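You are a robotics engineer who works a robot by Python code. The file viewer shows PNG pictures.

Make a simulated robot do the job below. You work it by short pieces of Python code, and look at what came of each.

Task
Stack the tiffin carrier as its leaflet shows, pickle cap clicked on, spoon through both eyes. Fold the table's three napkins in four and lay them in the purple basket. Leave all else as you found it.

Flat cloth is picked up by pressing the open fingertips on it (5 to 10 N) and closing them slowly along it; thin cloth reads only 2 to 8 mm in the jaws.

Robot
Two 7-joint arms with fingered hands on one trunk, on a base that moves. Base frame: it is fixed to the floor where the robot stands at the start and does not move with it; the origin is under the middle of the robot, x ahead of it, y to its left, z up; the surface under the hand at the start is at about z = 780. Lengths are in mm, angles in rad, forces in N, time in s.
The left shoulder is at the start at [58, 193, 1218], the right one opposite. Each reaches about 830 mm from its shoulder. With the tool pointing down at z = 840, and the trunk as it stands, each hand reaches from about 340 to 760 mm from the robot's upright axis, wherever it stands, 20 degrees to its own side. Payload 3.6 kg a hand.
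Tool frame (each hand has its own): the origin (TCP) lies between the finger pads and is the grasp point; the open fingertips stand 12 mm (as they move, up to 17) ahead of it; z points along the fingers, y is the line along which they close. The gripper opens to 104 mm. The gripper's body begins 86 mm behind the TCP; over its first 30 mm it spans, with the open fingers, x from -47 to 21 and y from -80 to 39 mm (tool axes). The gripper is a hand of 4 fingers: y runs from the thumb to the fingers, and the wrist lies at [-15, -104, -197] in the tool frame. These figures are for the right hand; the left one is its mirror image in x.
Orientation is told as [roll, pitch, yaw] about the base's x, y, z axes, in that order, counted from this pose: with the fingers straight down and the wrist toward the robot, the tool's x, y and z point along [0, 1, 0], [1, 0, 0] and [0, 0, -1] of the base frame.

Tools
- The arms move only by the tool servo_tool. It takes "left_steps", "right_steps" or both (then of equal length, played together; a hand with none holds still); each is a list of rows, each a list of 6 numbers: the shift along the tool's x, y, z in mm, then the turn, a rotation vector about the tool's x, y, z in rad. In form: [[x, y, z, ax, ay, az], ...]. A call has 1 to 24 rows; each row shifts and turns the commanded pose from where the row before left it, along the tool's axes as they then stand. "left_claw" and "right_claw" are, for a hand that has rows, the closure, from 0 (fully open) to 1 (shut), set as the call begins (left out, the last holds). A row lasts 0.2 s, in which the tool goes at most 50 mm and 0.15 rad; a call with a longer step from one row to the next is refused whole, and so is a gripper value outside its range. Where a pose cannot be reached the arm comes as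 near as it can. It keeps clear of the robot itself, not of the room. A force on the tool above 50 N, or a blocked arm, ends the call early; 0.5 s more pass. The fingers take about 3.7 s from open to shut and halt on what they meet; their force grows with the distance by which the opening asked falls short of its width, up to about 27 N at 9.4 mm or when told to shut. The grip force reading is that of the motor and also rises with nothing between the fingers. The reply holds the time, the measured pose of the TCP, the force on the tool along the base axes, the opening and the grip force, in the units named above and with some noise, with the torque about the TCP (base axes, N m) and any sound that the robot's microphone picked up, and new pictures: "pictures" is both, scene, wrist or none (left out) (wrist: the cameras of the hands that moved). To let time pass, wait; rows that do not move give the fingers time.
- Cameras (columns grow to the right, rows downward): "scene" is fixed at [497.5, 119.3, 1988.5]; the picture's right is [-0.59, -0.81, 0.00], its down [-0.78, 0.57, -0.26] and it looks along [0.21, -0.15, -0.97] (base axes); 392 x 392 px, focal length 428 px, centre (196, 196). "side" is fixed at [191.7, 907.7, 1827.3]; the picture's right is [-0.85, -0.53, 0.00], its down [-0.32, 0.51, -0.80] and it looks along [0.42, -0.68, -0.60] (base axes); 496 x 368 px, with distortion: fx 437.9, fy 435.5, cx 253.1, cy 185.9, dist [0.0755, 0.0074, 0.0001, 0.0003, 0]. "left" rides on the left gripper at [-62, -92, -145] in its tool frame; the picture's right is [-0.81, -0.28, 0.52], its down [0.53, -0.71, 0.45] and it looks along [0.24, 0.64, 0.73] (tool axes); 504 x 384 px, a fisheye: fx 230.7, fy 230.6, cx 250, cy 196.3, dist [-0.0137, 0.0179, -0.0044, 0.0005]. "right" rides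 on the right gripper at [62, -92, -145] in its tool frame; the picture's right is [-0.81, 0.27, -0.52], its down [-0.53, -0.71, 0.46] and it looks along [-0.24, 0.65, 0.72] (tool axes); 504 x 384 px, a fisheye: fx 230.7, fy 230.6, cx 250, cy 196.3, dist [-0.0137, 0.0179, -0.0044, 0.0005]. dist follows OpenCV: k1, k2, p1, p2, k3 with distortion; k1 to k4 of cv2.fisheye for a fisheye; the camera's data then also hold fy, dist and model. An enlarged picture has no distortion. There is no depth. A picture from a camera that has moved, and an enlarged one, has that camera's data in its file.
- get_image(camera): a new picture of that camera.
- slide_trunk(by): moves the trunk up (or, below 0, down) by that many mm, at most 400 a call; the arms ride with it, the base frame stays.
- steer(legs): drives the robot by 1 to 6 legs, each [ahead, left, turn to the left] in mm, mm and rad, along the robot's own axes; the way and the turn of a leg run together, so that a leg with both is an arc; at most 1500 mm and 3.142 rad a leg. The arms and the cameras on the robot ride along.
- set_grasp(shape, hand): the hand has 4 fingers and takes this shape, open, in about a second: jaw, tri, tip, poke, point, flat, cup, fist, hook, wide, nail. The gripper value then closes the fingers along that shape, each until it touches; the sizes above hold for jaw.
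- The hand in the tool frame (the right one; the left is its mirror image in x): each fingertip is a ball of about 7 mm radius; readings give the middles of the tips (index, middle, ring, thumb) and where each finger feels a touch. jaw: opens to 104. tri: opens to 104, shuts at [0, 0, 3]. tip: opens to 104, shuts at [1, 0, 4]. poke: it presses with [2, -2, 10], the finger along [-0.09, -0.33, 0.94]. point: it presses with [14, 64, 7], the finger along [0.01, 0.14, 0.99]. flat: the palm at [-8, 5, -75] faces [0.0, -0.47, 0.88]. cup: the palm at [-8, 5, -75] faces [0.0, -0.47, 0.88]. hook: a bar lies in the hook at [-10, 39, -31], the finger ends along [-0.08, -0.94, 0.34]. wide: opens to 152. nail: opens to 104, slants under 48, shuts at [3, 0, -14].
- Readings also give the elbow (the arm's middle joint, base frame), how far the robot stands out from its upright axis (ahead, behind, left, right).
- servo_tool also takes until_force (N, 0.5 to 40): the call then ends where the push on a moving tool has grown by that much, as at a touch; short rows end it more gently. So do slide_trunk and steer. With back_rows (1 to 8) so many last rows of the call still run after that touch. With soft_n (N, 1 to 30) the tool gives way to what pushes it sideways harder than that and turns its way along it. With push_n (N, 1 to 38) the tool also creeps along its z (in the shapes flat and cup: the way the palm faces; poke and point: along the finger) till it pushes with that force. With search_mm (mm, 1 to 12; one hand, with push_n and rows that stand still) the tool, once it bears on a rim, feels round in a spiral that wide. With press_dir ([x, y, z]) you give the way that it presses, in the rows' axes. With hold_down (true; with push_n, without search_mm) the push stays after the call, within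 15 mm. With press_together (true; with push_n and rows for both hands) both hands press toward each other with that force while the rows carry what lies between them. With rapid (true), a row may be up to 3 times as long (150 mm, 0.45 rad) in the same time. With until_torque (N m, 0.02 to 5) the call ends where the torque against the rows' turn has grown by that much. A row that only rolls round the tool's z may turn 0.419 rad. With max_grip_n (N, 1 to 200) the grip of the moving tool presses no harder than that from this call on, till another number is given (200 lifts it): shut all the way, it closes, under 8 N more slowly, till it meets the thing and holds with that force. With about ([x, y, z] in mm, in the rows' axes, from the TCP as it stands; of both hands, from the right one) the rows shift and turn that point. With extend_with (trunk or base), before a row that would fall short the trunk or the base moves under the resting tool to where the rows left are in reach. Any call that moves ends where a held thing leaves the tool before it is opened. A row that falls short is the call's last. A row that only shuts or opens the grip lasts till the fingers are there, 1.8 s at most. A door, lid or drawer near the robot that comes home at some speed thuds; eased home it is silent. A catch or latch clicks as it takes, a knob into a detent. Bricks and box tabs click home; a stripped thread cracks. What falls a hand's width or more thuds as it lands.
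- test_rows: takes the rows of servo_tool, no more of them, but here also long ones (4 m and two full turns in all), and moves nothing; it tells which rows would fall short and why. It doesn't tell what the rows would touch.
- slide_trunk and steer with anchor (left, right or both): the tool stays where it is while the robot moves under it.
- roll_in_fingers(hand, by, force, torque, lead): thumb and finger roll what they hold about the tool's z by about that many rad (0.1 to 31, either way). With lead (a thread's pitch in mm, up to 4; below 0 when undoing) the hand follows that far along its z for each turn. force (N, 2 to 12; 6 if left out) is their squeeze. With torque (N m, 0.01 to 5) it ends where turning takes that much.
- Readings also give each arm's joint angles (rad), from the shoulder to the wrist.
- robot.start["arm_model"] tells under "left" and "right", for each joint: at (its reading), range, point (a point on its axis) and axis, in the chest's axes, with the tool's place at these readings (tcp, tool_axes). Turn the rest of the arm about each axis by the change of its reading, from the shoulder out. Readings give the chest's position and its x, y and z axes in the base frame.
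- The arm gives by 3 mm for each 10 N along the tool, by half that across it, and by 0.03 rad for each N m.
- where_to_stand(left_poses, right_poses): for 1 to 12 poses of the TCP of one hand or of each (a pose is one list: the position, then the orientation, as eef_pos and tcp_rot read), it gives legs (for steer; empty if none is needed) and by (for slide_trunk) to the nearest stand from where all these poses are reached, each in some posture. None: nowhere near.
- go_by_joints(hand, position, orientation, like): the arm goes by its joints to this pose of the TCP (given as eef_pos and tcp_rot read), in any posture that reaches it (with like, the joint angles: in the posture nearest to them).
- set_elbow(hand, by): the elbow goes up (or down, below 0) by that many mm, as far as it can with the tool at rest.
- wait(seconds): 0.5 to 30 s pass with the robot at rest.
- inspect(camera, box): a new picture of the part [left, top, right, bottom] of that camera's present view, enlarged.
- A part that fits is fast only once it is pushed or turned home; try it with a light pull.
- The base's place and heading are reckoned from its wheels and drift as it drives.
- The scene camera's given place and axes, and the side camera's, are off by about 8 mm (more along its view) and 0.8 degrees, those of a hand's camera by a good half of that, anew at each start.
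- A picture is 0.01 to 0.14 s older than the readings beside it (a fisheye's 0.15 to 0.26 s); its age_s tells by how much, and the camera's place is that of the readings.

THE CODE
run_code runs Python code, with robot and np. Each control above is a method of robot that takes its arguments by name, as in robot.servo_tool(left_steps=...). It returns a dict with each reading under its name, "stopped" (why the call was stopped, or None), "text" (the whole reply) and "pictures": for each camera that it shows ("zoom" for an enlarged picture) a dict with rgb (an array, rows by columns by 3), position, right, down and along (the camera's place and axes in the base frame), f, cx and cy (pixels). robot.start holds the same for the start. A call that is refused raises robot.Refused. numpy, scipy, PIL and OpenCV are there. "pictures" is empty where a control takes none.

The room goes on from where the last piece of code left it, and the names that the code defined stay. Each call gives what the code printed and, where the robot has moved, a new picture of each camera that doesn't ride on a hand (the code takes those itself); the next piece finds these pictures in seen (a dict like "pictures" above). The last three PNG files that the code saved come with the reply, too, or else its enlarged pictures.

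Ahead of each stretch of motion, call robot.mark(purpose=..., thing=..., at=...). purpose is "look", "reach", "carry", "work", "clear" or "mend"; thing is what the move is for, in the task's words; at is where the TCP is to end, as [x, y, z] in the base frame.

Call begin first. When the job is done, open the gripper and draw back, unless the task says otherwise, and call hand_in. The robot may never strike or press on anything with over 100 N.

Request:
begin()

```text
The code runs in /workdir/runs/start0.
clock: 0.0
left_eef_pos: [425.1, 143.3, 1048.0]
left_tcp_rot: [0.0, -0.002, -0.002]
left_wrist_force: [0.0, 0.0, 0.0]
left_wrist_torque: [0.0, -0.01, 0.0]
left_opening: 103.8
left_grasp_force: 0.2
left_shape: jaw
left_fingertips: [[-6.0, 57.7, 2.7], [11.6, 59.4, 3.3], [28.0, 59.5, -0.2], [0.5, -58.8, 2.7]]
left_joint angles: [1.417, 0.833, -0.822, 2.424, 0.869, -1.873, 1.176]
left_elbow: [259.0, 409.0, 1114.0]
right_eef_pos: [396.6, -137.4, 952.7]
right_tcp_rot: [0.0, 0.002, 0.0]
right_wrist_force: [-0.1, -0.1, 0.0]
right_wrist_torque: [0.01, -0.01, 0.01]
right_opening: 103.8
right_grasp_force: 0.0
right_shape: jaw
right_fingertips: [[5.3, 58.0, 2.8], [-10.4, 58.9, 4.2], [-28.6, 59.0, -0.1], [0.1, -58.2, 1.6]]
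right_joint angles: [0.595, 0.197, -0.272, 2.494, 0.054, -1.998, 0.353]
right_elbow: [142.0, -246.0, 921.0]
trunk travel left (down, up): [-448.0, 89.0]
robot x, y, heading: [-1.0, -0.3, -0.0]
stands out: [500.0, 260.0, 480.0, 310.0]
chest position: [39.7, 0.0, 1225.9]
chest axes: [[0.9169, 0.0, -0.399], [0.0, 1.0, 0.0], [0.399, 0.0, 0.9169]]
at 0 s; pictures: scene, side
```

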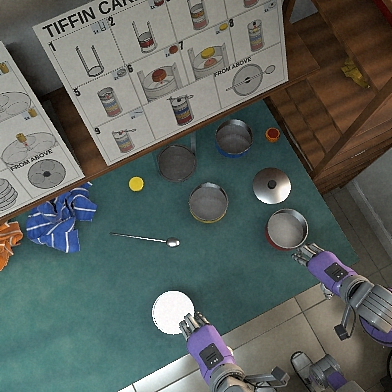

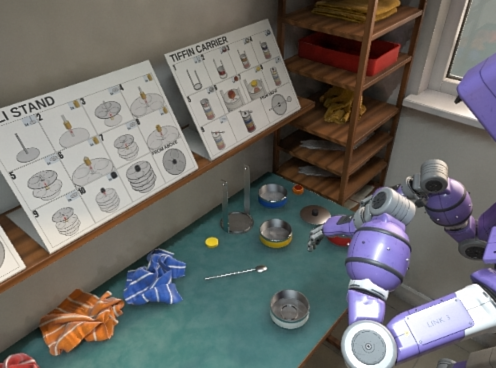

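```python
from PIL import Image
import cv2, json
def save(p,name,scale=1):
    im=Image.fromarray(p['rgb'].astype(np.uint8))
    if scale!=1: im=im.resize((int(im.width*scale),int(im.height*scale)),Image.LANCZOS)
    im.save(name)
print(robot.start.keys())
for k,v in robot.start['pictures'].items(): print(k,{a:b for a,b in v.items() if a!='rgb'})
r=robot.inspect(camera='scene',box=[30,0,300,170]); z=r['pictures']['zoom']; print(z['rgb'].shape,{a:b for a,b in z.items() if a!='rgb'}); save(z,'a.png')
r=robot.inspect(camera='side',box=[160,15,310,165]); z=r['pictures']['zoom']; print(z['rgb'].shape); save(z,'b.png')
r=robot.inspect(camera='scene',box=[110,100,330,270]); z=r['pictures']['zoom']; print(z['rgb'].shape); save(z,'c.png')
print(r['text'])
print(robot.start['arm_model'])
```

```text
dict_keys(['stopped', 'text', 'clock', 'left_eef_pos', 'left_tcp_rot', 'left_wrist_force', 'left_wrist_torque', 'left_opening', 'left_grasp_force', 'left_shape', 'left_fingertips', 'left_joint angles', 'left_elbow', 'right_eef_pos', 'right_tcp_rot', 'right_wrist_force', 'right_wrist_torque', 'right_opening', 'right_grasp_force', 'right_shape', 'right_fingertips', 'right_joint angles', 'right_elbow', 'trunk travel left (down, up)', 'robot x, y, heading', 'stands out', 'chest position', 'chest axes', 'pictures', 'arm_model'])
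scene {'position': array([ 497.5,  119.3, 1988.5]), 'right': array([-0.5854, -0.8108,  0.    ]), 'down': array([-0.783 ,  0.5653, -0.2594]), 'along': array([ 0.2103, -0.1518, -0.9658]), 'f': 427.5, 'cx': 196.0, 'cy': 196.0, 'age_s': 0.06}
right {'position': array([ 303.9,  -74.4, 1097.7]), 'right': array([ 0.2762, -0.8108,  0.516 ]), 'down': array([-0.714 , -0.5325, -0.4546]), 'along': array([ 0.6433, -0.243 , -0.726 ]), 'f': 230.7, 'cx': 250.0, 'cy': 196.3, 'fy': 230.6, 'dist': array([-0.0137,  0.0179, -0.0044,  0.0005]), 'model': 'fisheye', 'age_s': 0.245}
left {'position': array([ 332.7,   81.1, 1191.9]), 'right': array([-0.2761, -0.8096, -0.518 ]), 'down': array([-0.7122,  0.5342, -0.4553]), 'along': array([ 0.6454,  0.2432, -0.7242]), 'f': 230.7, 'cx': 250.0, 'cy': 196.3, 'fy': 230.6, 'dist': array([-0.0137,  0.0179, -0.0044,  0.0005]), 'model': 'fisheye', 'age_s': 0.214}
side {'position': array([ 191.7,  907.7, 1827.3]), 'right': array([-0.8488, -0.5287,  0.    ]), 'down': array([-0.3194,  0.5128, -0.7969]), 'along': array([ 0.4213, -0.6764, -0.6042]), 'f': 437.9, 'cx': 253.1, 'cy': 185.9, 'fy': 435.5, 'dist': array([0.0755, 0.0074, 0.0001, 0.0003, 0.    ]), 'model': 'radial', 'age_s': 0.105}
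(392, 392, 3) {'position': array([ 497.5,  119.3, 1988.5]), 'right': array([-0.5854, -0.8108,  0.    ]), 'down': array([-0.783 ,  0.5653, -0.2594]), 'along': array([ 0.2103, -0.1518, -0.9658]), 'f': 620.6, 'cx': 241.0, 'cy': 284.6, 'age_s': 0.06}
(369, 496, 3)
(392, 392, 3)
1.78 times; it has an f, cx and cy of its own
{'left': {'at': [1.41651, 0.83252, -0.82275, 2.42479, 0.869, -1.87361, 1.17688], 'range': [[-1.15192, 2.96706], [-0.40143, 2.56563], [-2.56563, 2.56563], [0.03491, 2.51327], [-2.86234, 2.86234], [-2.00713, 2.00713], [-3.00197, 3.00197]], 'point': [[20.0, 124.6, 0.0], [20.0, 192.6, 0.0], [82.2, 261.8, -9.7], [246.2, 409.0, -15.1], [265.5, 331.0, 38.7], [249.7, 158.4, 129.7], [297.6, 158.3, 102.7]], 'axis': [[0.0, -1.0, 0.0], [0.1537, 0.0, 0.9881], [-0.665, -0.7396, 0.1034], [0.3844, -0.4578, -0.8017], [0.0808, 0.8817, -0.4648], [-0.4542, -0.3825, -0.8046], [-0.871, 0.0007, 0.4913]], 'slides': [False, False, False, False, False, False, False], 'tcp': [424.3, 143.3, -9.3], 'tool_axes': [[0.0013, 1.0, 0.0009], [0.9165, -0.0015, 0.3999], [0.3999, 0.0003, -0.9165]]}, 'right': {'at': [0.59551, 0.19635, -0.27192, 2.49408, 0.05463, -1.9984, 0.35308], 'range': [[-1.15192, 2.96706], [-0.40143, 2.56563], [-2.56563, 2.56563], [0.03491, 2.51327], [-2.86234, 2.86234], [-2.00713, 2.00713], [-3.00197, 3.00197]], 'point': [[20.0, -124.6, 0.0], [20.0, -192.6, 0.0], [71.5, -210.9, -76.0], [215.7, -245.8, -238.8], [250.2, -214.1, -154.3], [262.0, -152.5, 31.3], [309.8, -152.5, 4.1]], 'axis': [[0.0, -1.0, 0.0], [-0.8279, 0.0, -0.5609], [0.5501, -0.1951, -0.812], [0.1169, -0.9447, 0.3062], [0.0601, 0.3145, 0.9474], [0.1709, -0.9383, 0.3007], [0.87, 0.0004, -0.4931]], 'slides': [False, False, False, False, False, False, False], 'tcp': [436.3, -137.4, -108.1], 'tool_axes': [[-0.0004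, 1.0, 0.0002], [0.9174, 0.0003, 0.398], [0.398, 0.0003, -0.9174]]}}
at 0 s; pictures: a.png, b.png, c.png
```

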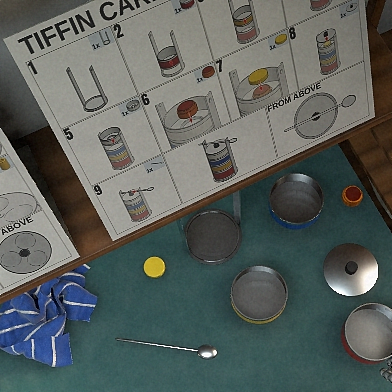

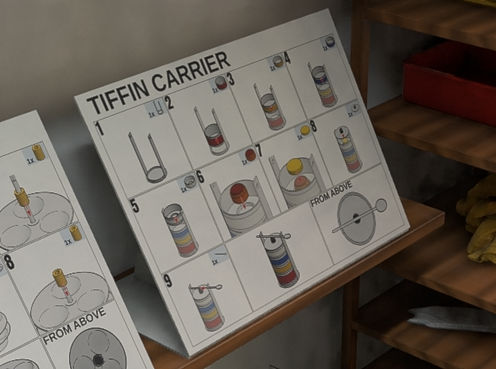

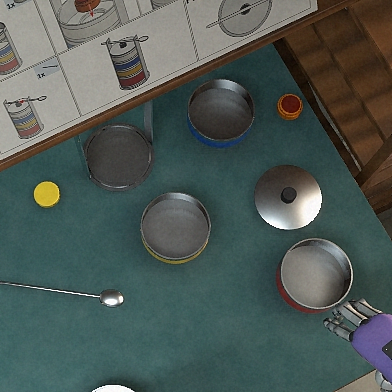

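```python
def zoom(cam,box):
    return robot.inspect(camera=cam,box=box)['pictures']['zoom']
def mosaic(items,name,cols=2,scale=1):
    ims=[p['rgb'].astype(np.uint8) if isinstance(p,dict) else p for p in items]
    h=max(i.shape[0] for i in ims); w=max(i.shape[1] for i in ims)
    rows=(len(ims)+cols-1)//cols
    M=np.zeros((rows*h,cols*w,3),np.uint8)
    for k,i in enumerate(ims): M[(k//cols)*h:(k//cols)*h+i.shape[0],(k%cols)*w:(k%cols)*w+i.shape[1]]=i
    im=Image.fromarray(M)
    if scale!=1: im=im.resize((int(im.width*scale),int(im.height*scale)),Image.LANCZOS)
    im.save(name)
mosaic([zoom('scene',b) for b in ([110,0,175,65],[170,0,235,65],[225,0,290,65],[85,65,150,130],[130,50,195,115],[180,30,245,95])],'a.png',3)
mosaic([zoom('scene',b) for b in ([90,105,155,170],[150,80,215,145],[215,45,280,110],[60,25,125,90])],'b.png',2)
mosaic([zoom('side',b) for b in ([205,30,285,90],[190,70,270,130],[220,65,300,125],[195,100,275,160])],'c.png',2)
```

```text
at 0 s; pictures: a.png, b.png, c.png
```

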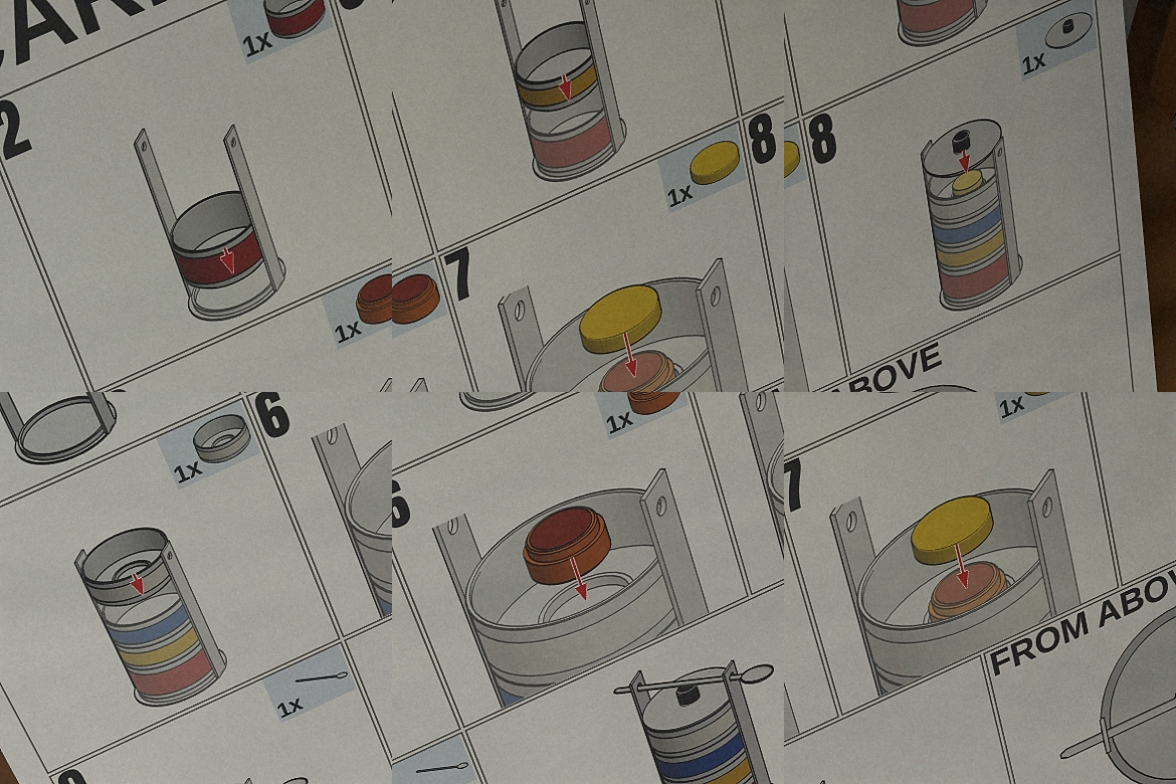

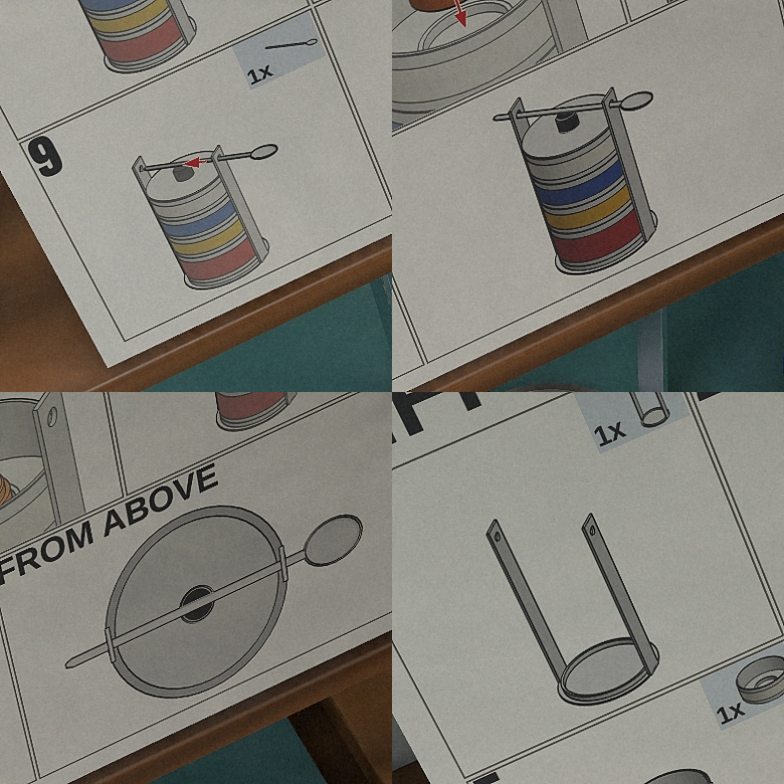

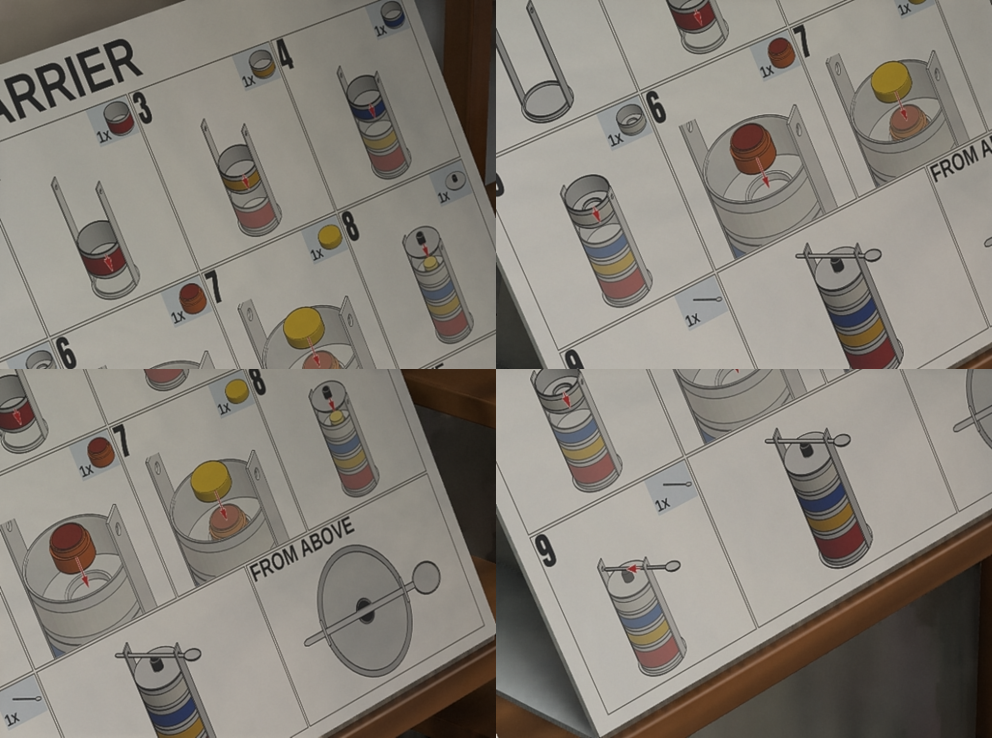

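```python
L=robot.get_image(camera='left')['pictures']['left']; R=robot.get_image(camera='right')['pictures']['right']
mosaic([L,R],'a.png',1,2)
save(robot.get_image(camera='side')['pictures']['side'],'b.png',2.5)
save(robot.get_image(camera='scene')['pictures']['scene'],'c.png',2.5)
```

```text
at 0 s; pictures: a.png, b.png, c.png
```

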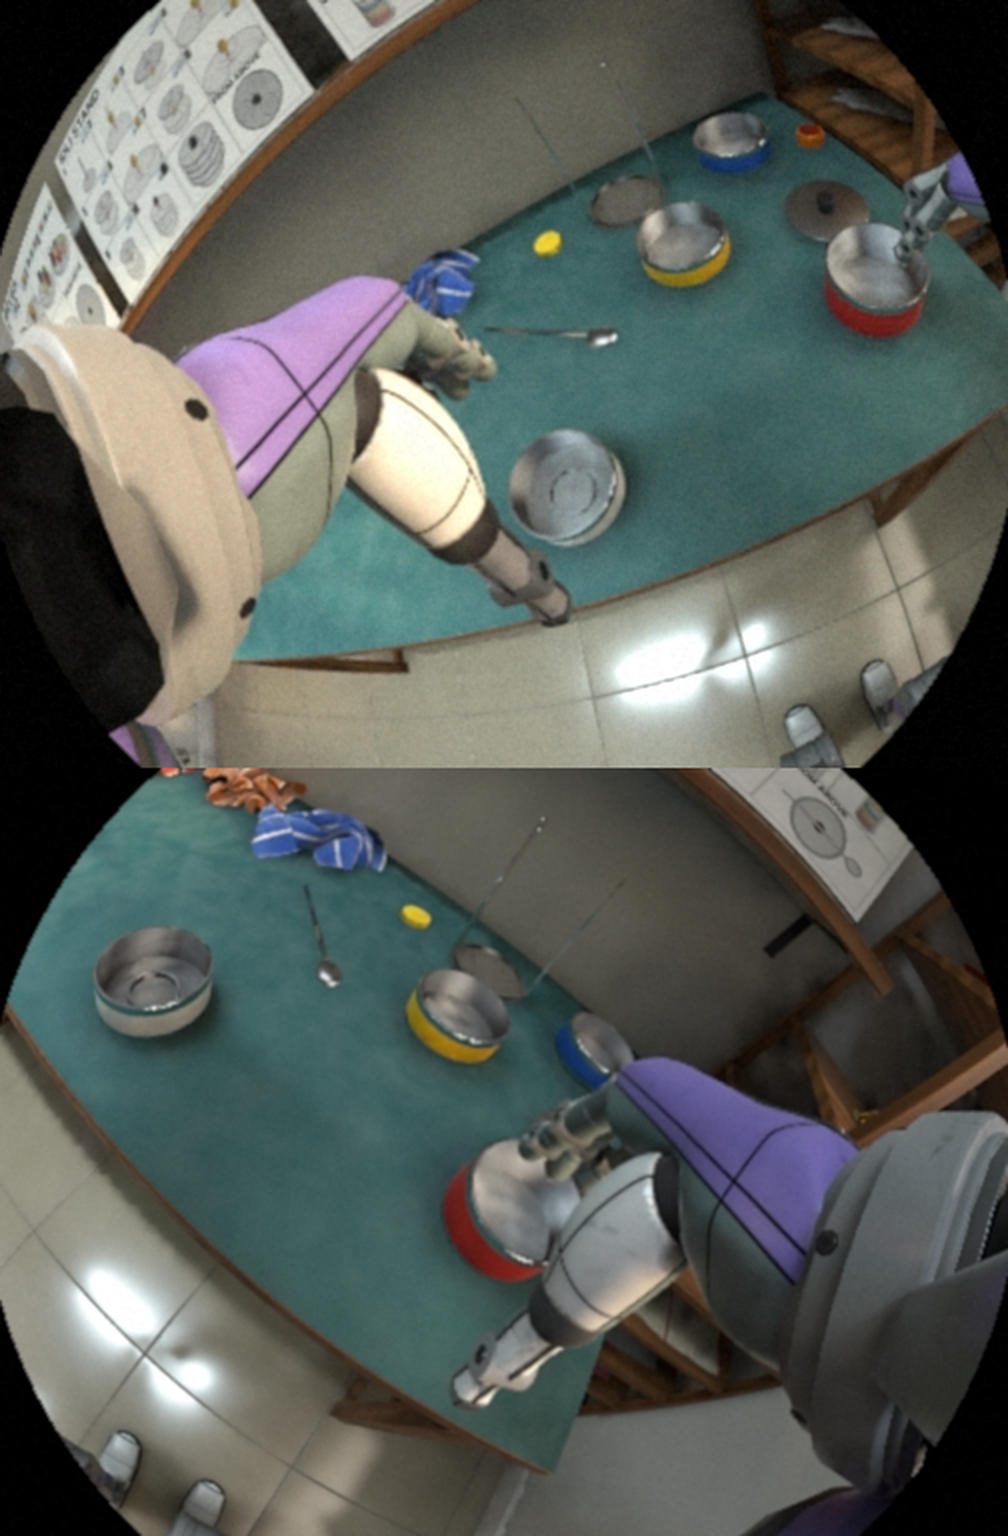

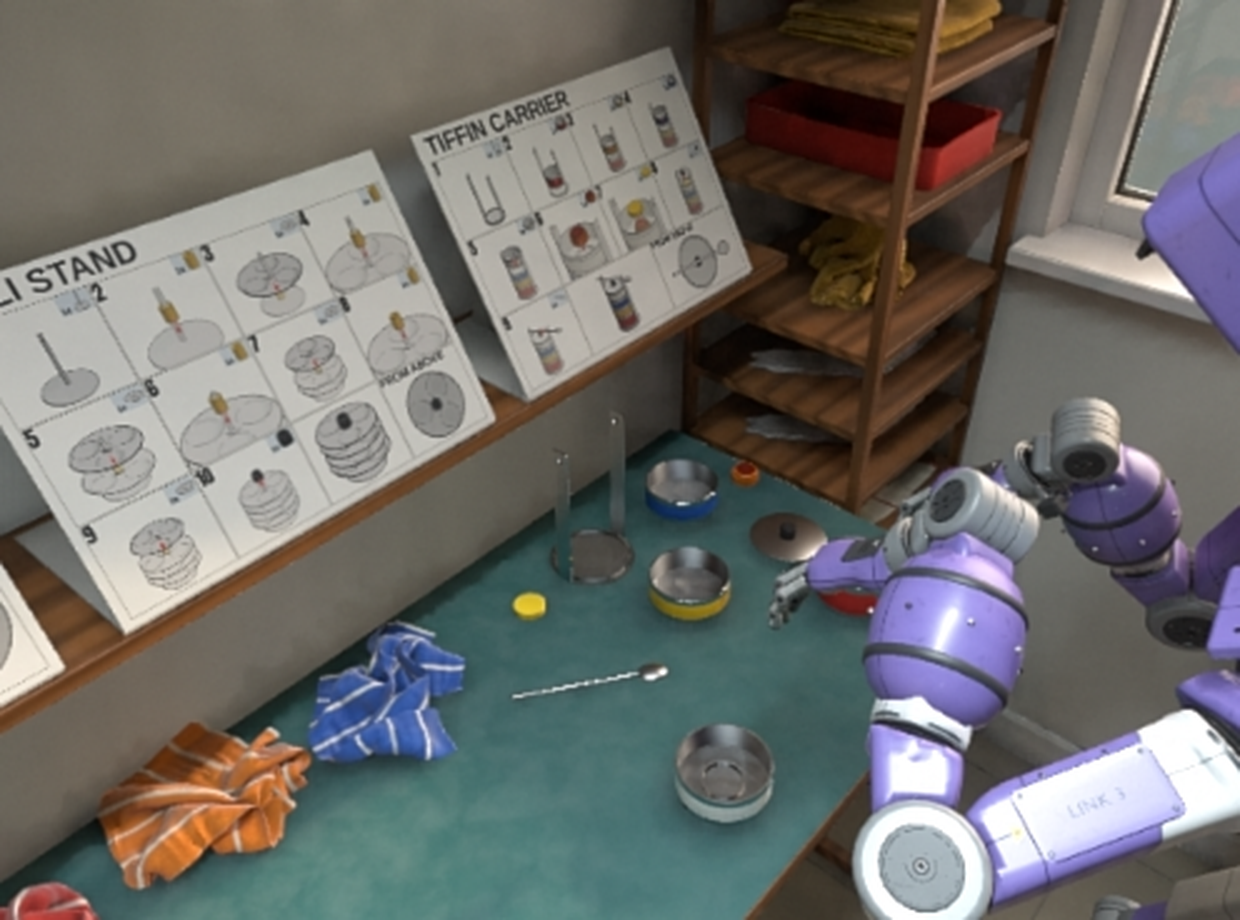

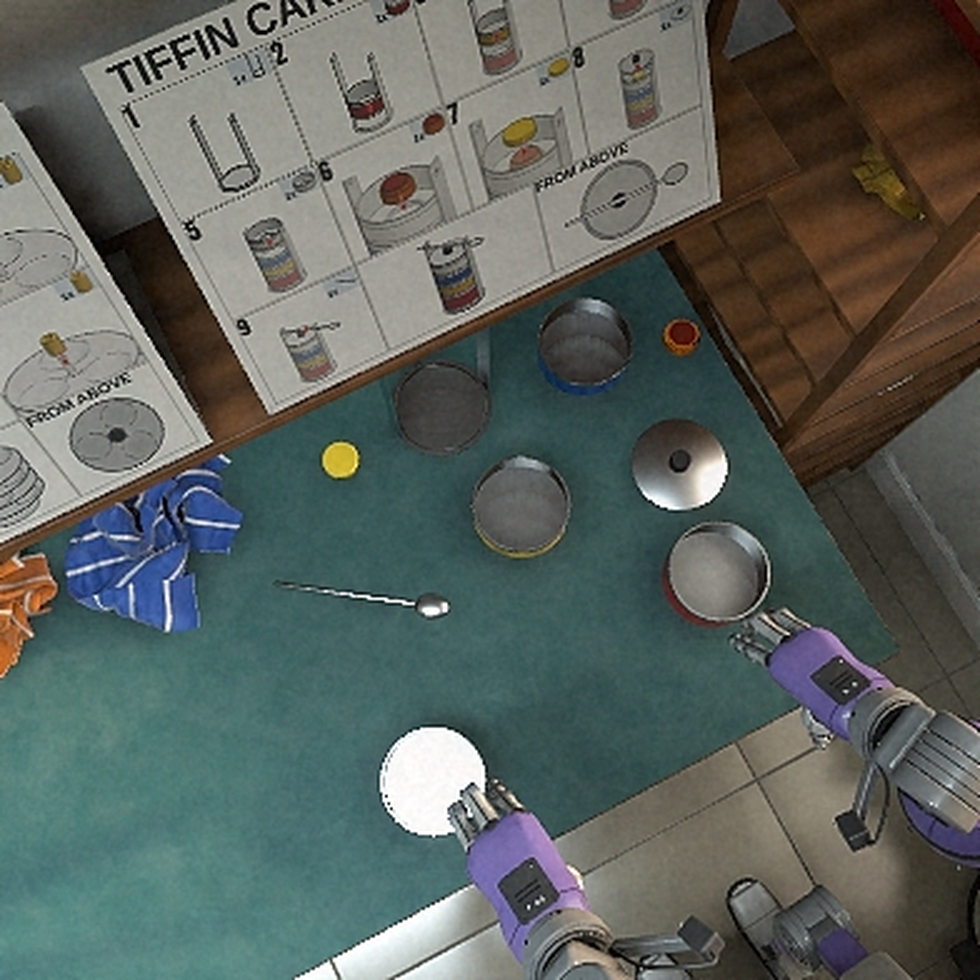

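```python
from scipy.spatial.transform import Rotation as Rot
from scipy.optimize import least_squares
np.set_printoptions(precision=1,suppress=True,linewidth=150)
def camR(p):
    M=np.array([p['right'],p['down'],p['along']],float).T
    U,_,V=np.linalg.svd(M); return U@V
def ray(p,u,v):
    fx=p['f']; fy=p.get('fy',fx); x=(u-p['cx'])/fx; y=(v-p['cy'])/fy
    m=p.get('model')
    if m=='fisheye':
        k=p['dist']; td=np.hypot(x,y); t=td
        for _ in range(20): t=td/(1+k[0]*t**2+k[1]*t**4+k[2]*t**6+k[3]*t**8)
        s=np.sin(t)/max(td,1e-9); d=np.array([x*s,y*s,np.cos(t)])
    elif m is not None and 'dist' in p:
        q=cv2.undistortPoints(np.array([[[x,y]]],float),np.eye(3),np.array(p['dist'],float))[0,0]; d=np.array([q[0],q[1],1])
    else: d=np.array([x,y,1.])
    d=camR(p)@d
    return np.array(p['position'],float),d/np.linalg.norm(d)
def proj(p,P):
    P=np.atleast_2d(np.array(P,float)); c=(P-np.array(p['position']))@camR(p)
    fx=p['f']; fy=p.get('fy',fx); m=p.get('model')
    if m=='fisheye':
        k=p['dist']; r=np.hypot(c[:,0],c[:,1]); t=np.arctan2(r,c[:,2]); td=t*(1+k[0]*t**2+k[1]*t**4+k[2]*t**6+k[3]*t**8)
        x=c[:,0]*td/np.maximum(r,1e-9); y=c[:,1]*td/np.maximum(r,1e-9)
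    else:
        x=c[:,0]/c[:,2]; y=c[:,1]/c[:,2]
        if m is not None and 'dist' in p:
            k=p['dist']; r2=x*x+y*y; g=1+k[0]*r2+k[1]*r2**2+k[4]*r2**3
            x,y=x*g+2*k[2]*x*y+k[3]*(r2+2*x*x), y*g+k[2]*(r2+2*y*y)+2*k[3]*x*y
    return np.stack([x*fx+p['cx'],y*fy+p['cy']],1)
def onz(p,u,v,z):
    o,d=ray(p,u,v); return o+d*(z-o[2])/d[2]
def tri(obs):
    A=np.zeros((3,3)); b=np.zeros(3); rs=[ray(*o) for o in obs]
    for o,d in rs: M=np.eye(3)-np.outer(d,d); A+=M; b+=M@o
    P=np.linalg.solve(A,b)
    return P,[round(float(np.linalg.norm(np.cross(P-o,d))),1) for o,d in rs]
SC=robot.get_image(camera='scene')['pictures']['scene']; SD=robot.get_image(camera='side')['pictures']['side']
L0=L;R0=R
for n,(u,v) in dict(e1=(300,980),corner=(897,655),far=(660,250),red=(718,570),yel=(521,503),blue=(586,343),white=(433,780),lid=(680,463),pot=(682,335),cap=(340,459),frame=(442,408),sp1=(273,583),sp2=(450,607),nb=(150,550)).items():
    print(n,onz(SC,u/2.5,v/2.5,780))
print('cap',tri([(SC,340/2.5,459/2.5),(SD,529/2.5,603/2.5),(L0,547/2,241/2),(R0,416/2,(915-768)/2)]))
print('upL',tri([(SD,560/2.5,450/2.5),(L0,517/2,97/2),(R0,543/2,(818-768)/2)]))
print('upR',tri([(SD,617/2.5,412/2.5),(L0,602/2,58/2),(R0,623/2,(880-768)/2)]))
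for (u,v) in [(0,885),(680,432),(745,918),(865,775),(200,800),(50,900),(0,680),(785,262)]: print((u,v),onz(SD,u/2.5,v/2.5,780))
print('shelf corner',tri([(SD,787/2.5,258/2.5),(R0,890/2,(985-768)/2)]))
print('leaflet corner',tri([(SD,527/2.5,401/2.5),(SC,271/2.5,414/2.5)]),tri([(SD,751/2.5,272/2.5),(SC,720/2.5,202/2.5),(R0,857/2,(919-768)/2)]))
```

```text
e1 [447.8 399.5 780. ]
corner [ 337.1 -329.2  780. ]
far [ 887.7 -423.7  780. ]
red [ 530.4 -227.2  780. ]
yel [726.7 -90.8 780. ]
blue [ 842.4 -273.6  780. ]
white [531.4 171.6 780. ]
lid [ 656.3 -271.6  780. ]
pot [ 782.3 -374.8  780. ]
cap [895.   50.7 780. ]
frame [876.5 -83.6 780. ]
sp1 [816.7 195.1 780. ]
sp2 [675.6  46.9 780. ]
nb [932.1 289.2 780. ]
cap (array([891.7,  61.2, 776. ]), [11.5, 11.3, 9.4, 4.8])
upL (array([871.9,  -6.9, 996.6]), [5.3, 7.7, 3.4])
upR (array([ 858.8, -122.7,  992.2]), [4.2, 3.7, 3.1])
(0, 885) [1093.7  686.9  780. ]
(680, 432) [ 903.4 -382.3  780. ]
(745, 918) [421.5 323.8 780. ]
(865, 775) [384.8  95.8 780. ]
(200, 800) [1002.5  515.9  780. ]
(50, 900) [1035.5  672.2  780. ]
(0, 680) [1349.6  520.3  780. ]
(785, 262) [ 1024.7 -1030.8   780. ]
shelf corner (array([ 737.6, -370.1, 1144.8]), [1.2, 1.2])
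leaflet corner (array([ 842.1,   94.9, 1135.9]), [2.7, 2.7]) (array([ 767.5, -313.2, 1154.2]), [13.4, 12.1, 8.2])
at 0 s; pictures: none, as the robot has not moved
```

```python
def zc(cam,P,half=30,base=None):
    p=base if base is not None else robot.get_image(camera=cam)['pictures'][cam]
    u,v=proj(p,P)[0]; H,W=p['rgb'].shape[:2]; hv=half*H/W
    u=min(max(u,half),W-half); v=min(max(v,hv),H-hv)
    return zoom(cam,[int(round(u-half)),int(round(v-hv)),int(round(u+half)),int(round(v+hv))])
Z={}
Z['sd']=[zoom('side',b) for b in ([196,160,278,222],[196,195,278,257],[250,170,332,232],[250,205,332,267],[196,245,278,307],[250,280,332,342])]
mosaic(Z['sd'],'a.png',2,1.3)
Z['sc']=[zoom('scene',b) for b in ([145,130,210,195],[210,105,290,185],[175,170,240,235],[240,155,305,220],[255,197,320,262],[105,200,185,280])]
mosaic(Z['sc'],'b.png',3,1.2)
```

```text
at 0 s; pictures: a.png, b.png
```

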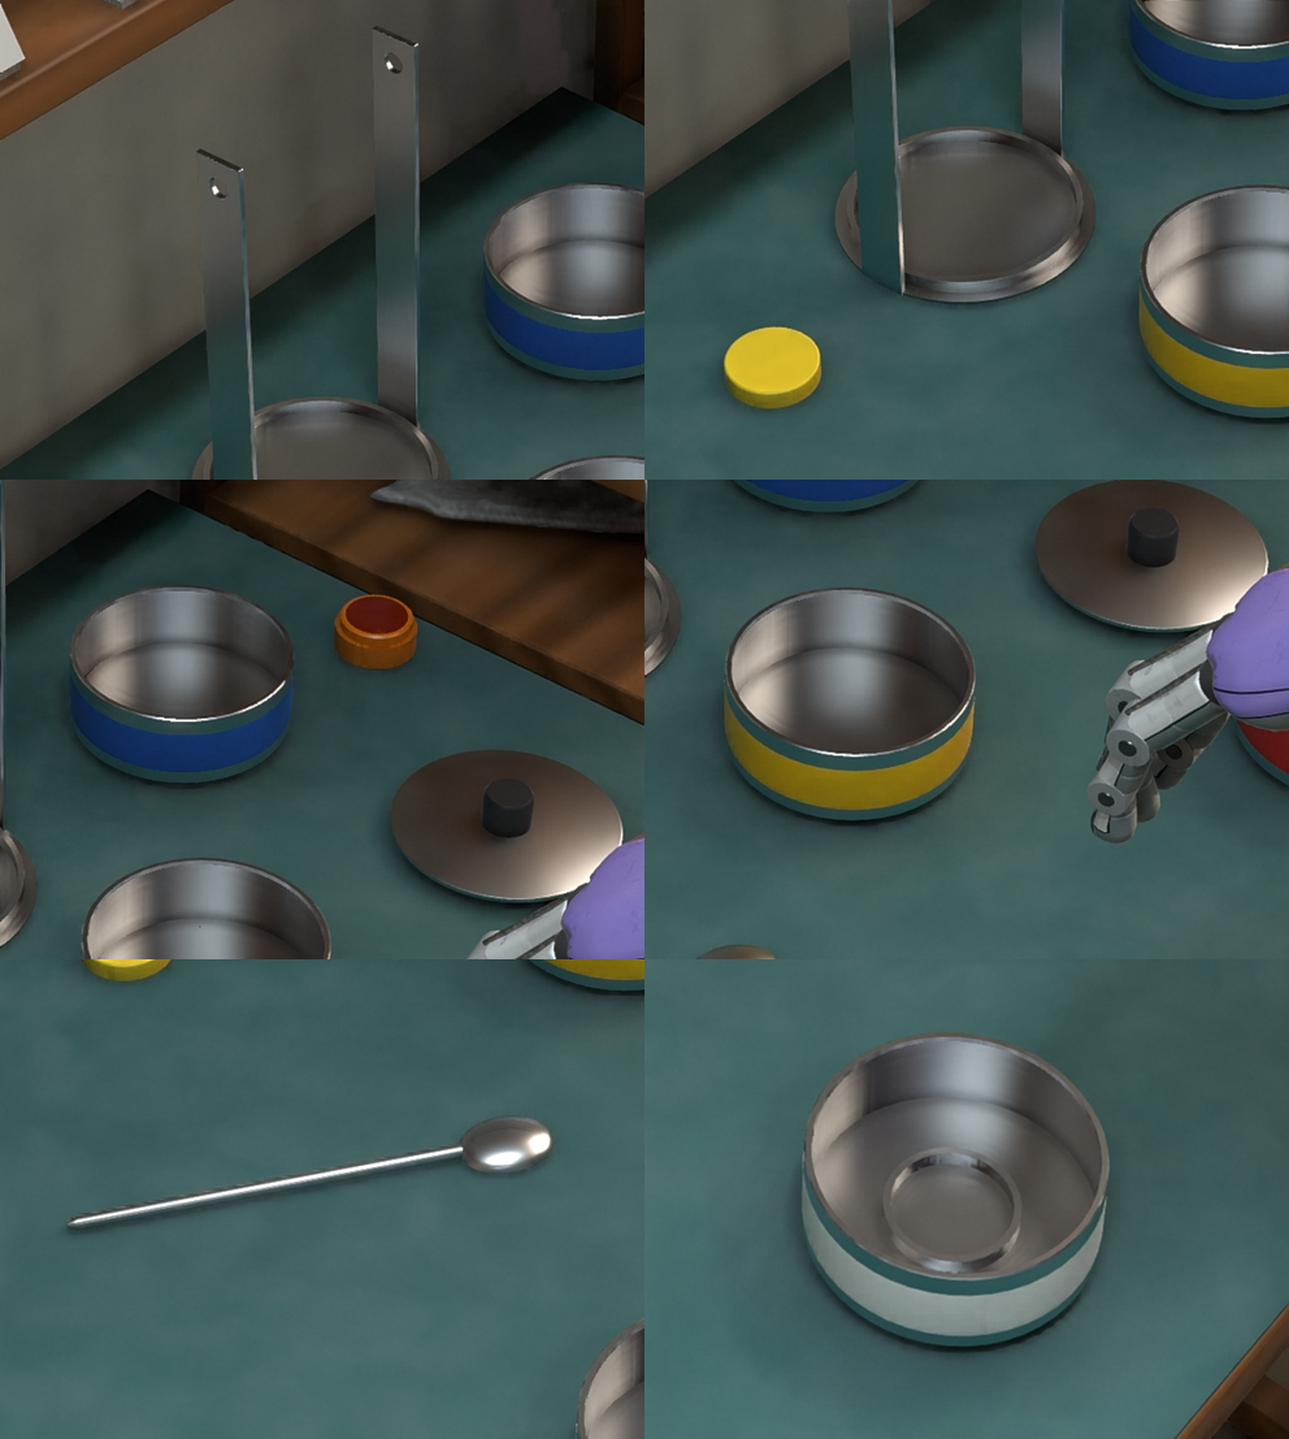

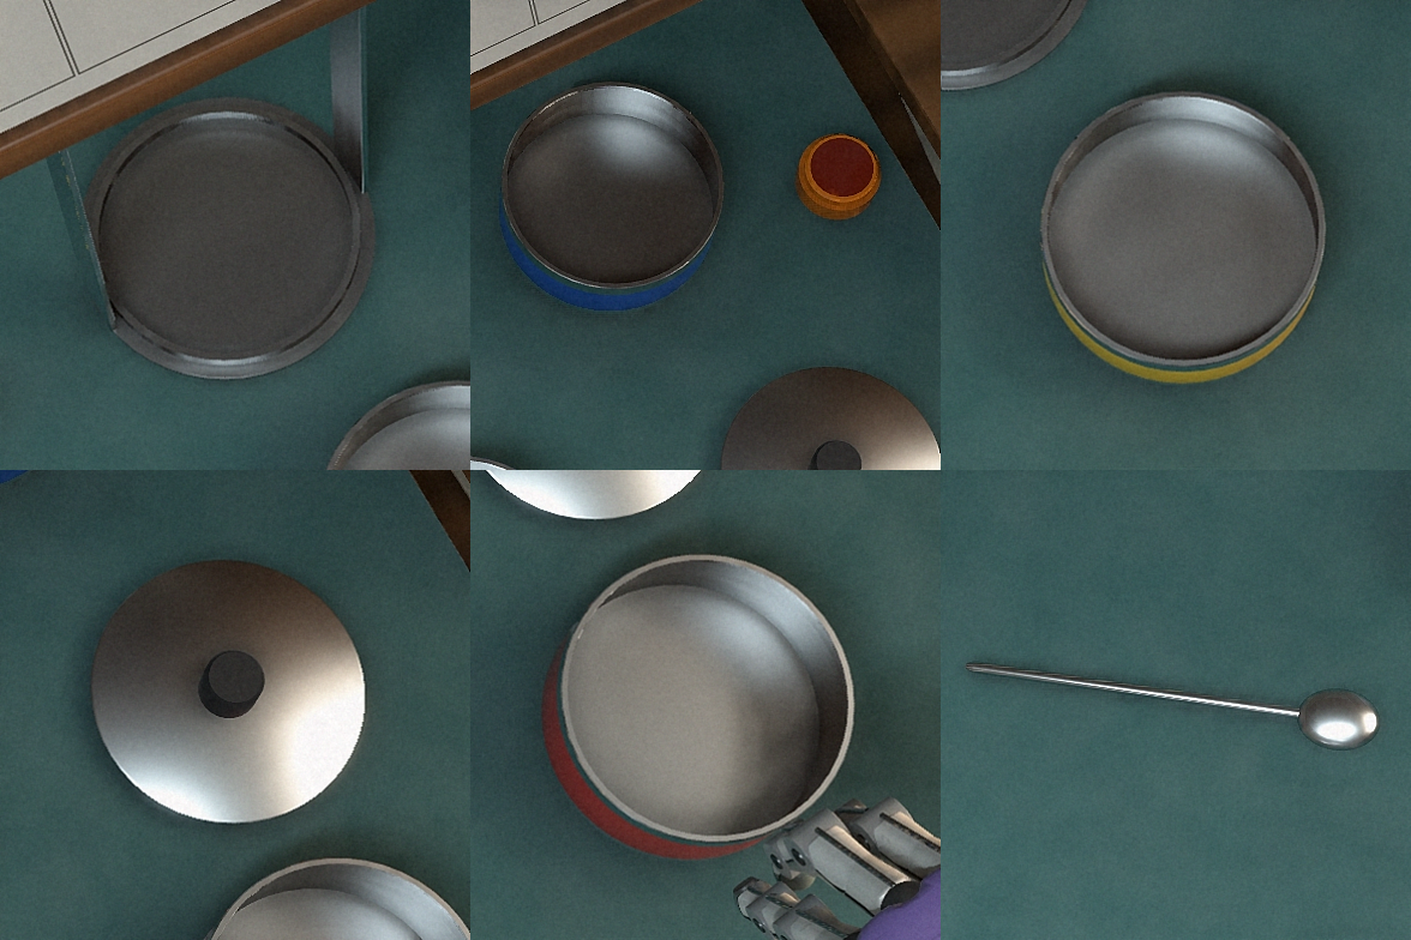

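```python
from PIL import ImageDraw
def grid(p,step=50,marks=None,lines=None):
    im=Image.fromarray(p['rgb'].astype(np.uint8)); d=ImageDraw.Draw(im)
    W,H=im.size
    if step:
      for x in range(0,W,step):
        d.line([(x,0),(x,5)],fill=(255,255,0)); d.text((x+1,5),str(x),fill=(255,255,0))
      for y in range(step,H,step):
        d.line([(0,y),(5,y)],fill=(255,255,0)); d.text((6,y-5),str(y),fill=(255,255,0))
    if marks is not None:
        for u,v in proj(p,marks): d.line([(u-4,v),(u+4,v)],fill=(255,0,255)); d.line([(u,v-4),(u,v+4)],fill=(255,0,255))
    if lines is not None:
        for l in lines:
            q=proj(p,l)
            for a in q: d.point((a[0],a[1]),fill=(255,0,255))
    return np.array(im)
base={'scene':SC,'side':SD,'left':L0,'right':R0}
ZL=[zc('left',P,42,L0) for P in ([891,61,785],[865,-65,990],[780,-330,800],[656,-250,800],[750,120,782],[531,171,810])]
mosaic([grid(z) for z in ZL],'a.png',3)
ZR=[zc('right',P,42,R0) for P in ([891,61,785],[871,-7,990],[859,-122,990],[727,-85,810],[750,120,782],[531,171,810])]
mosaic([grid(z) for z in ZR],'b.png',3)
print({a:b for a,b in ZL[0].items() if a!='rgb'},ZL[0]['rgb'].shape)
```

```text
{'position': array([ 332.7,   81.1, 1191.9]), 'right': array([-0.3, -0.8, -0.5]), 'down': array([-0.7,  0.5, -0.5]), 'along': array([ 0.6,  0.2, -0.7]), 'f': 1243.8, 'cx': 99.5, 'cy': 700.0, 'age_s': 0.214} (504, 504, 3)
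at 0 s; pictures: a.png, b.png
```

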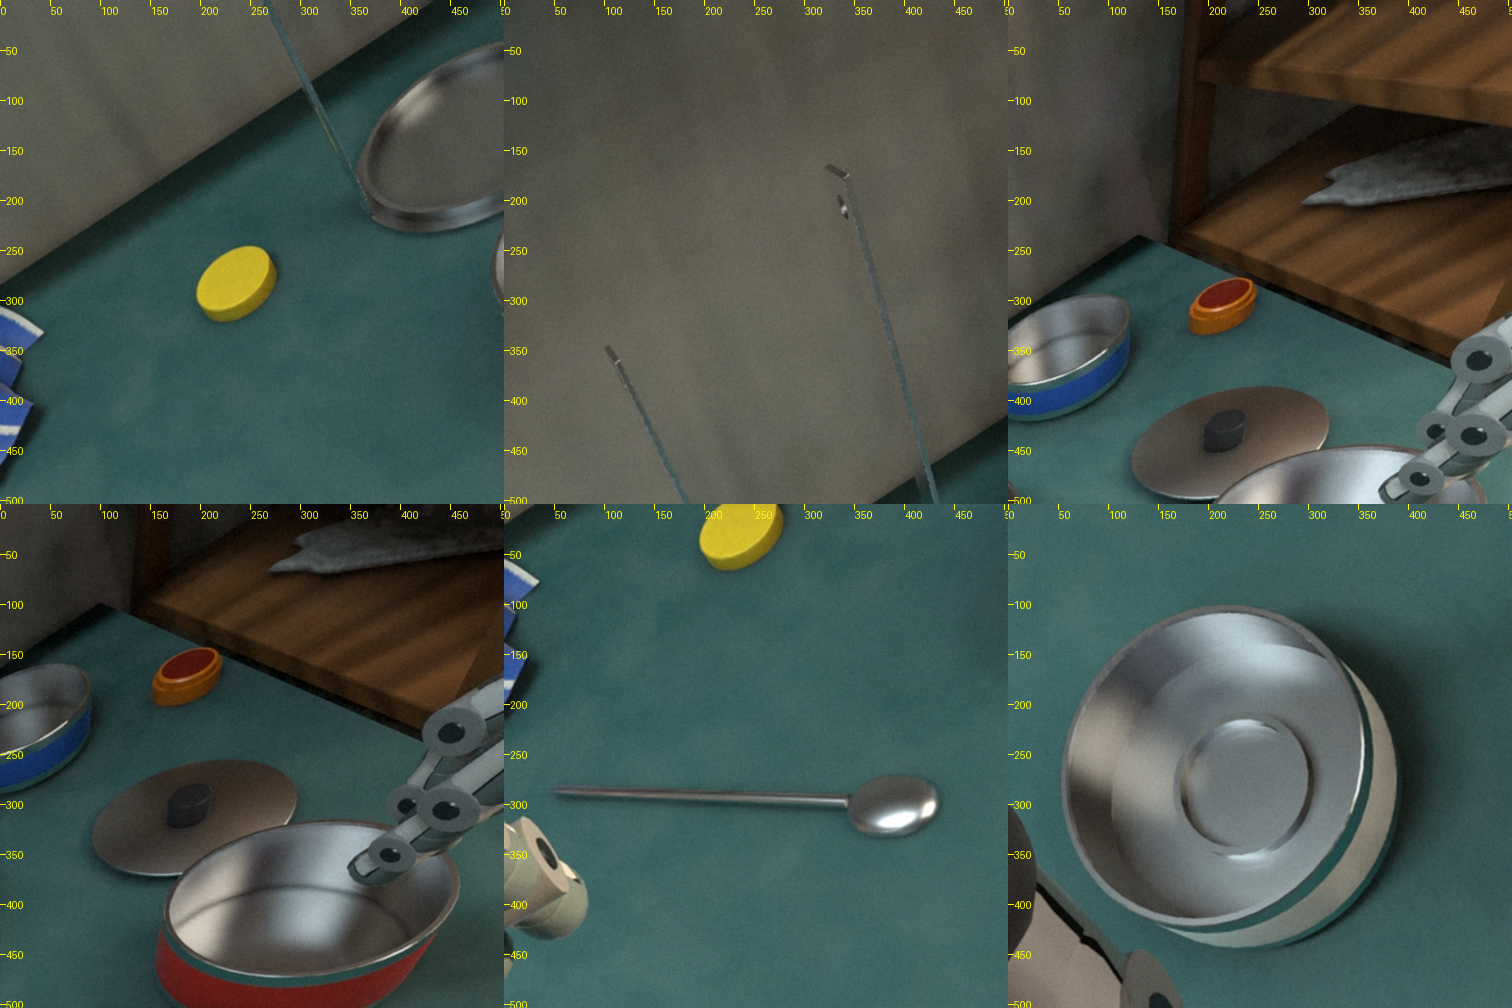

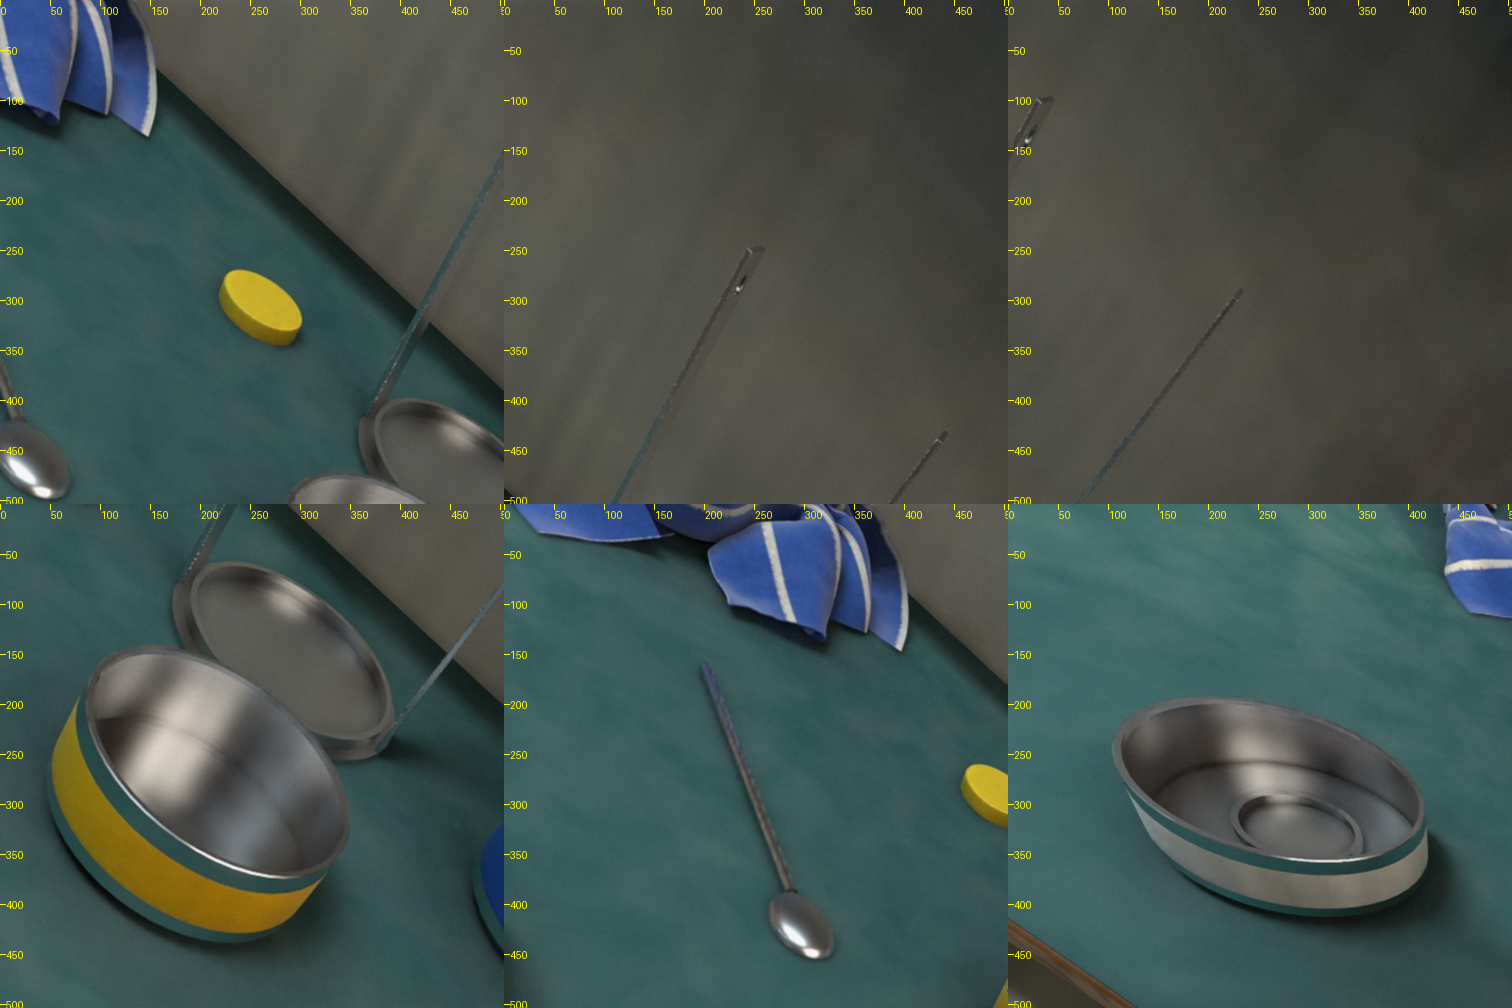

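```python
def meta(p,cam): 
    m={a:b for a,b in p.items() if a!='rgb'}; m['cam']=cam; return m
CAL={c:np.zeros(6) for c in ('scene','side','left','right')}
def fix(p,cam=None,cal=None):
    cam=cam or p['cam']; c=(cal or CAL)[cam]; q=dict(p); M=camR(p)
    q['position']=np.array(p['position'])+M@c[:3]; M2=M@Rot.from_rotvec(c[3:]).as_matrix()
    q['right'],q['down'],q['along']=M2[:,0],M2[:,1],M2[:,2]; q['cam']=cam; q['raw']=meta(p,cam)
    return q
OBS=[]
def add(name,p,cam,u,v,s=1.5): OBS.append((name,meta(p.get('raw',p),cam),u,v,s))
def sd(name,u,v,s=1.5):
    k=int(v//479.7)*2+int(u//644.8); add(name,Z['sd'][k],'side',(u%644.8)/1.3,(v%479.7)/1.3,s)
def sc(name,u,v,s=1.5):
    k=int(v//470.4)*3+int(u//470.4); add(name,Z['sc'][k],'scene',(u%470.4)/1.2,(v%470.4)/1.2,s)
for a in [('eyeL',218,188),('eyeR',392,63),('topL',220,160),('topR',396,36),('tcorner',563,88),('cap',772,360),('pot',378,616),('knob',508,795),('blue',182,654),('yel',850,672),('sptip',68,1224),('spneck',463,1151),('white',956,1155),('ring',952,1208),('fring',965,204)]: sd(*a)
for a in [('fring',230,238),('blue',613,185),('pot',841,166),('yel',1183,229),('knob',236,676),('red',707,698),('sptip',966,666),('spneck',1300,714)]: sc(*a)
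add('cap',SC,'scene',340/2.5,459/2.5,0.5)
for n,k,u,v,s in [('cap',0,234,277,1.5),('topL',1,107,353,2),('topR',1,332,171,2),('eyeR',1,339,208,2),('pot',2,217,295,2),('knob',2,218,421,2),('tcorner',2,131,236,2),('red',3,312,395,8),('sptip',4,49,286,2),('spneck',4,346,298,2),('white',5,206,261,8),('ring',5,235,281,3)]: add(n,ZL[k],'left',u,v,s)
for n,k,u,v,s in [('cap',0,263,301,1.5),('topL',1,252,249,2),('eyeL',1,237,284,2),('topR',1,438,436,2),('yel',3,217,258,8),('sptip',4,200,156,2),('spneck',4,288,388,2),('white',5,260,275,8)]: add(n,ZR[k],'right',u,v,s)
PRI={}  # name -> (xyz, sigma xyz)
PRI['tcorner']=(np.array([0,0,780.]),np.array([1e5,1e5,6]))
PTS={}
def BA(verbose=True):
    global CAL
    names=sorted({o[0] for o in OBS}); cams=list(CAL)
    for n in names:
        if n not in PTS:
            ob=[(fix(o[1]),o[2],o[3]) for o in OBS if o[0]==n]
            PTS[n]=PRI[n][0].copy() if (n in PRI and PRI[n][1].max()<100) else (tri(ob)[0] if len(ob)>1 else onz(*ob[0],780))
    x0=np.concatenate([CAL[c] for c in cams]+[PTS[n] for n in names])
    def un(x): return {c:x[6*i:6*i+6] for i,c in enumerate(cams)},{n:x[24+3*i:27+3*i] for i,n in enumerate(names)}
    def res(x):
        cal,P=un(x); r=[]
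        for n,m,u,v,s in OBS: r+=list((proj(fix(m,cal=cal),P[n])[0]-[u,v])/s)
        for c in cams:
            k=1 if c in('scene','side') else 0.55
            r+=list(cal[c]/(k*np.array([6,6,10,.01,.01,.01])))
        for n in PRI:
            if n in P: r+=list((P[n]-PRI[n][0])/PRI[n][1])
        return np.array(r)
    s=least_squares(res,x0,x_scale=np.array([1,1,1,.001,.001,.001]*4+[1]*(3*len(names))),loss='soft_l1')
    cal,P=un(s.x); CAL.update(cal); PTS.update(P)
    if verbose:
        for c in cams: print(c,cal[c][:3],np.degrees(cal[c][3:]).round(2).tolist())
        r=res(s.x)[:2*len(OBS)].reshape(-1,2)
        for n in names: print(n,P[n],[(o[1]['cam'],round(float(np.linalg.norm(r[i])*o[4]),1)) for i,o in enumerate(OBS) if o[0]==n])
BA()
```

```text
scene [-1.9  2.7  3.8] [-0.4, -0.29, 0.05]
side [-1.2  0.4 -1. ] [0.56, -0.08, 0.03]
left [ 1.8 -0.7 -4.3] [-0.23, -0.01, 0.12]
right [ 0.2 -1.7 -2.3] [0.19, 0.3, 0.03]
blue [ 828.3 -247.8  816.8] [('side', 0.1), ('scene', 0.1)]
cap [887.8  63.3 783.8] [('side', 0.2), ('scene', 0.2), ('left', 1.6), ('right', 1.7)]
eyeL [880.8 -11.  984.2] [('side', 1.1), ('right', 1.7)]
eyeR [ 867.9 -126.7  984.6] [('side', 0.6), ('left', 0.6)]
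fring [871.2 -69.4 783.9] [('side', 3.2), ('scene', 1.4)]
knob [ 653.  -255.2  798.4] [('side', 0.2), ('scene', 1.0), ('left', 2.1)]
pot [ 774.8 -356.   792.5] [('side', 1.1), ('scene', 1.3), ('left', 0.5)]
red [ 523.9 -199.7  828.2] [('scene', 0.3), ('left', 11.2)]
ring [526.3 182.6 788.2] [('side', 0.0), ('left', 0.1)]
spneck [697.8  89.3 778.2] [('side', 0.8), ('scene', 0.1), ('left', 1.3), ('right', 2.5)]
sptip [811.6 207.1 778.8] [('side', 0.5), ('scene', 0.7), ('left', 0.6), ('right', 0.4)]
tcorner [ 943.6 -414.8  774.8] [('side', 0.6), ('left', 0.9)]
topL [878.8 -10.3 999. ] [('side', 0.5), ('left', 1.1), ('right', 0.8)]
topR [ 866.  -127.4  999.3] [('side', 0.5), ('left', 0.5), ('right', 0.2)]
white [525.9 182.9 819. ] [('side', 0.6), ('left', 10.4), ('right', 14.4)]
yel [713.9 -70.2 818. ] [('side', 0.3), ('scene', 0.3), ('right', 2.4)]
at 0 s; pictures: none, as the robot has not moved
```

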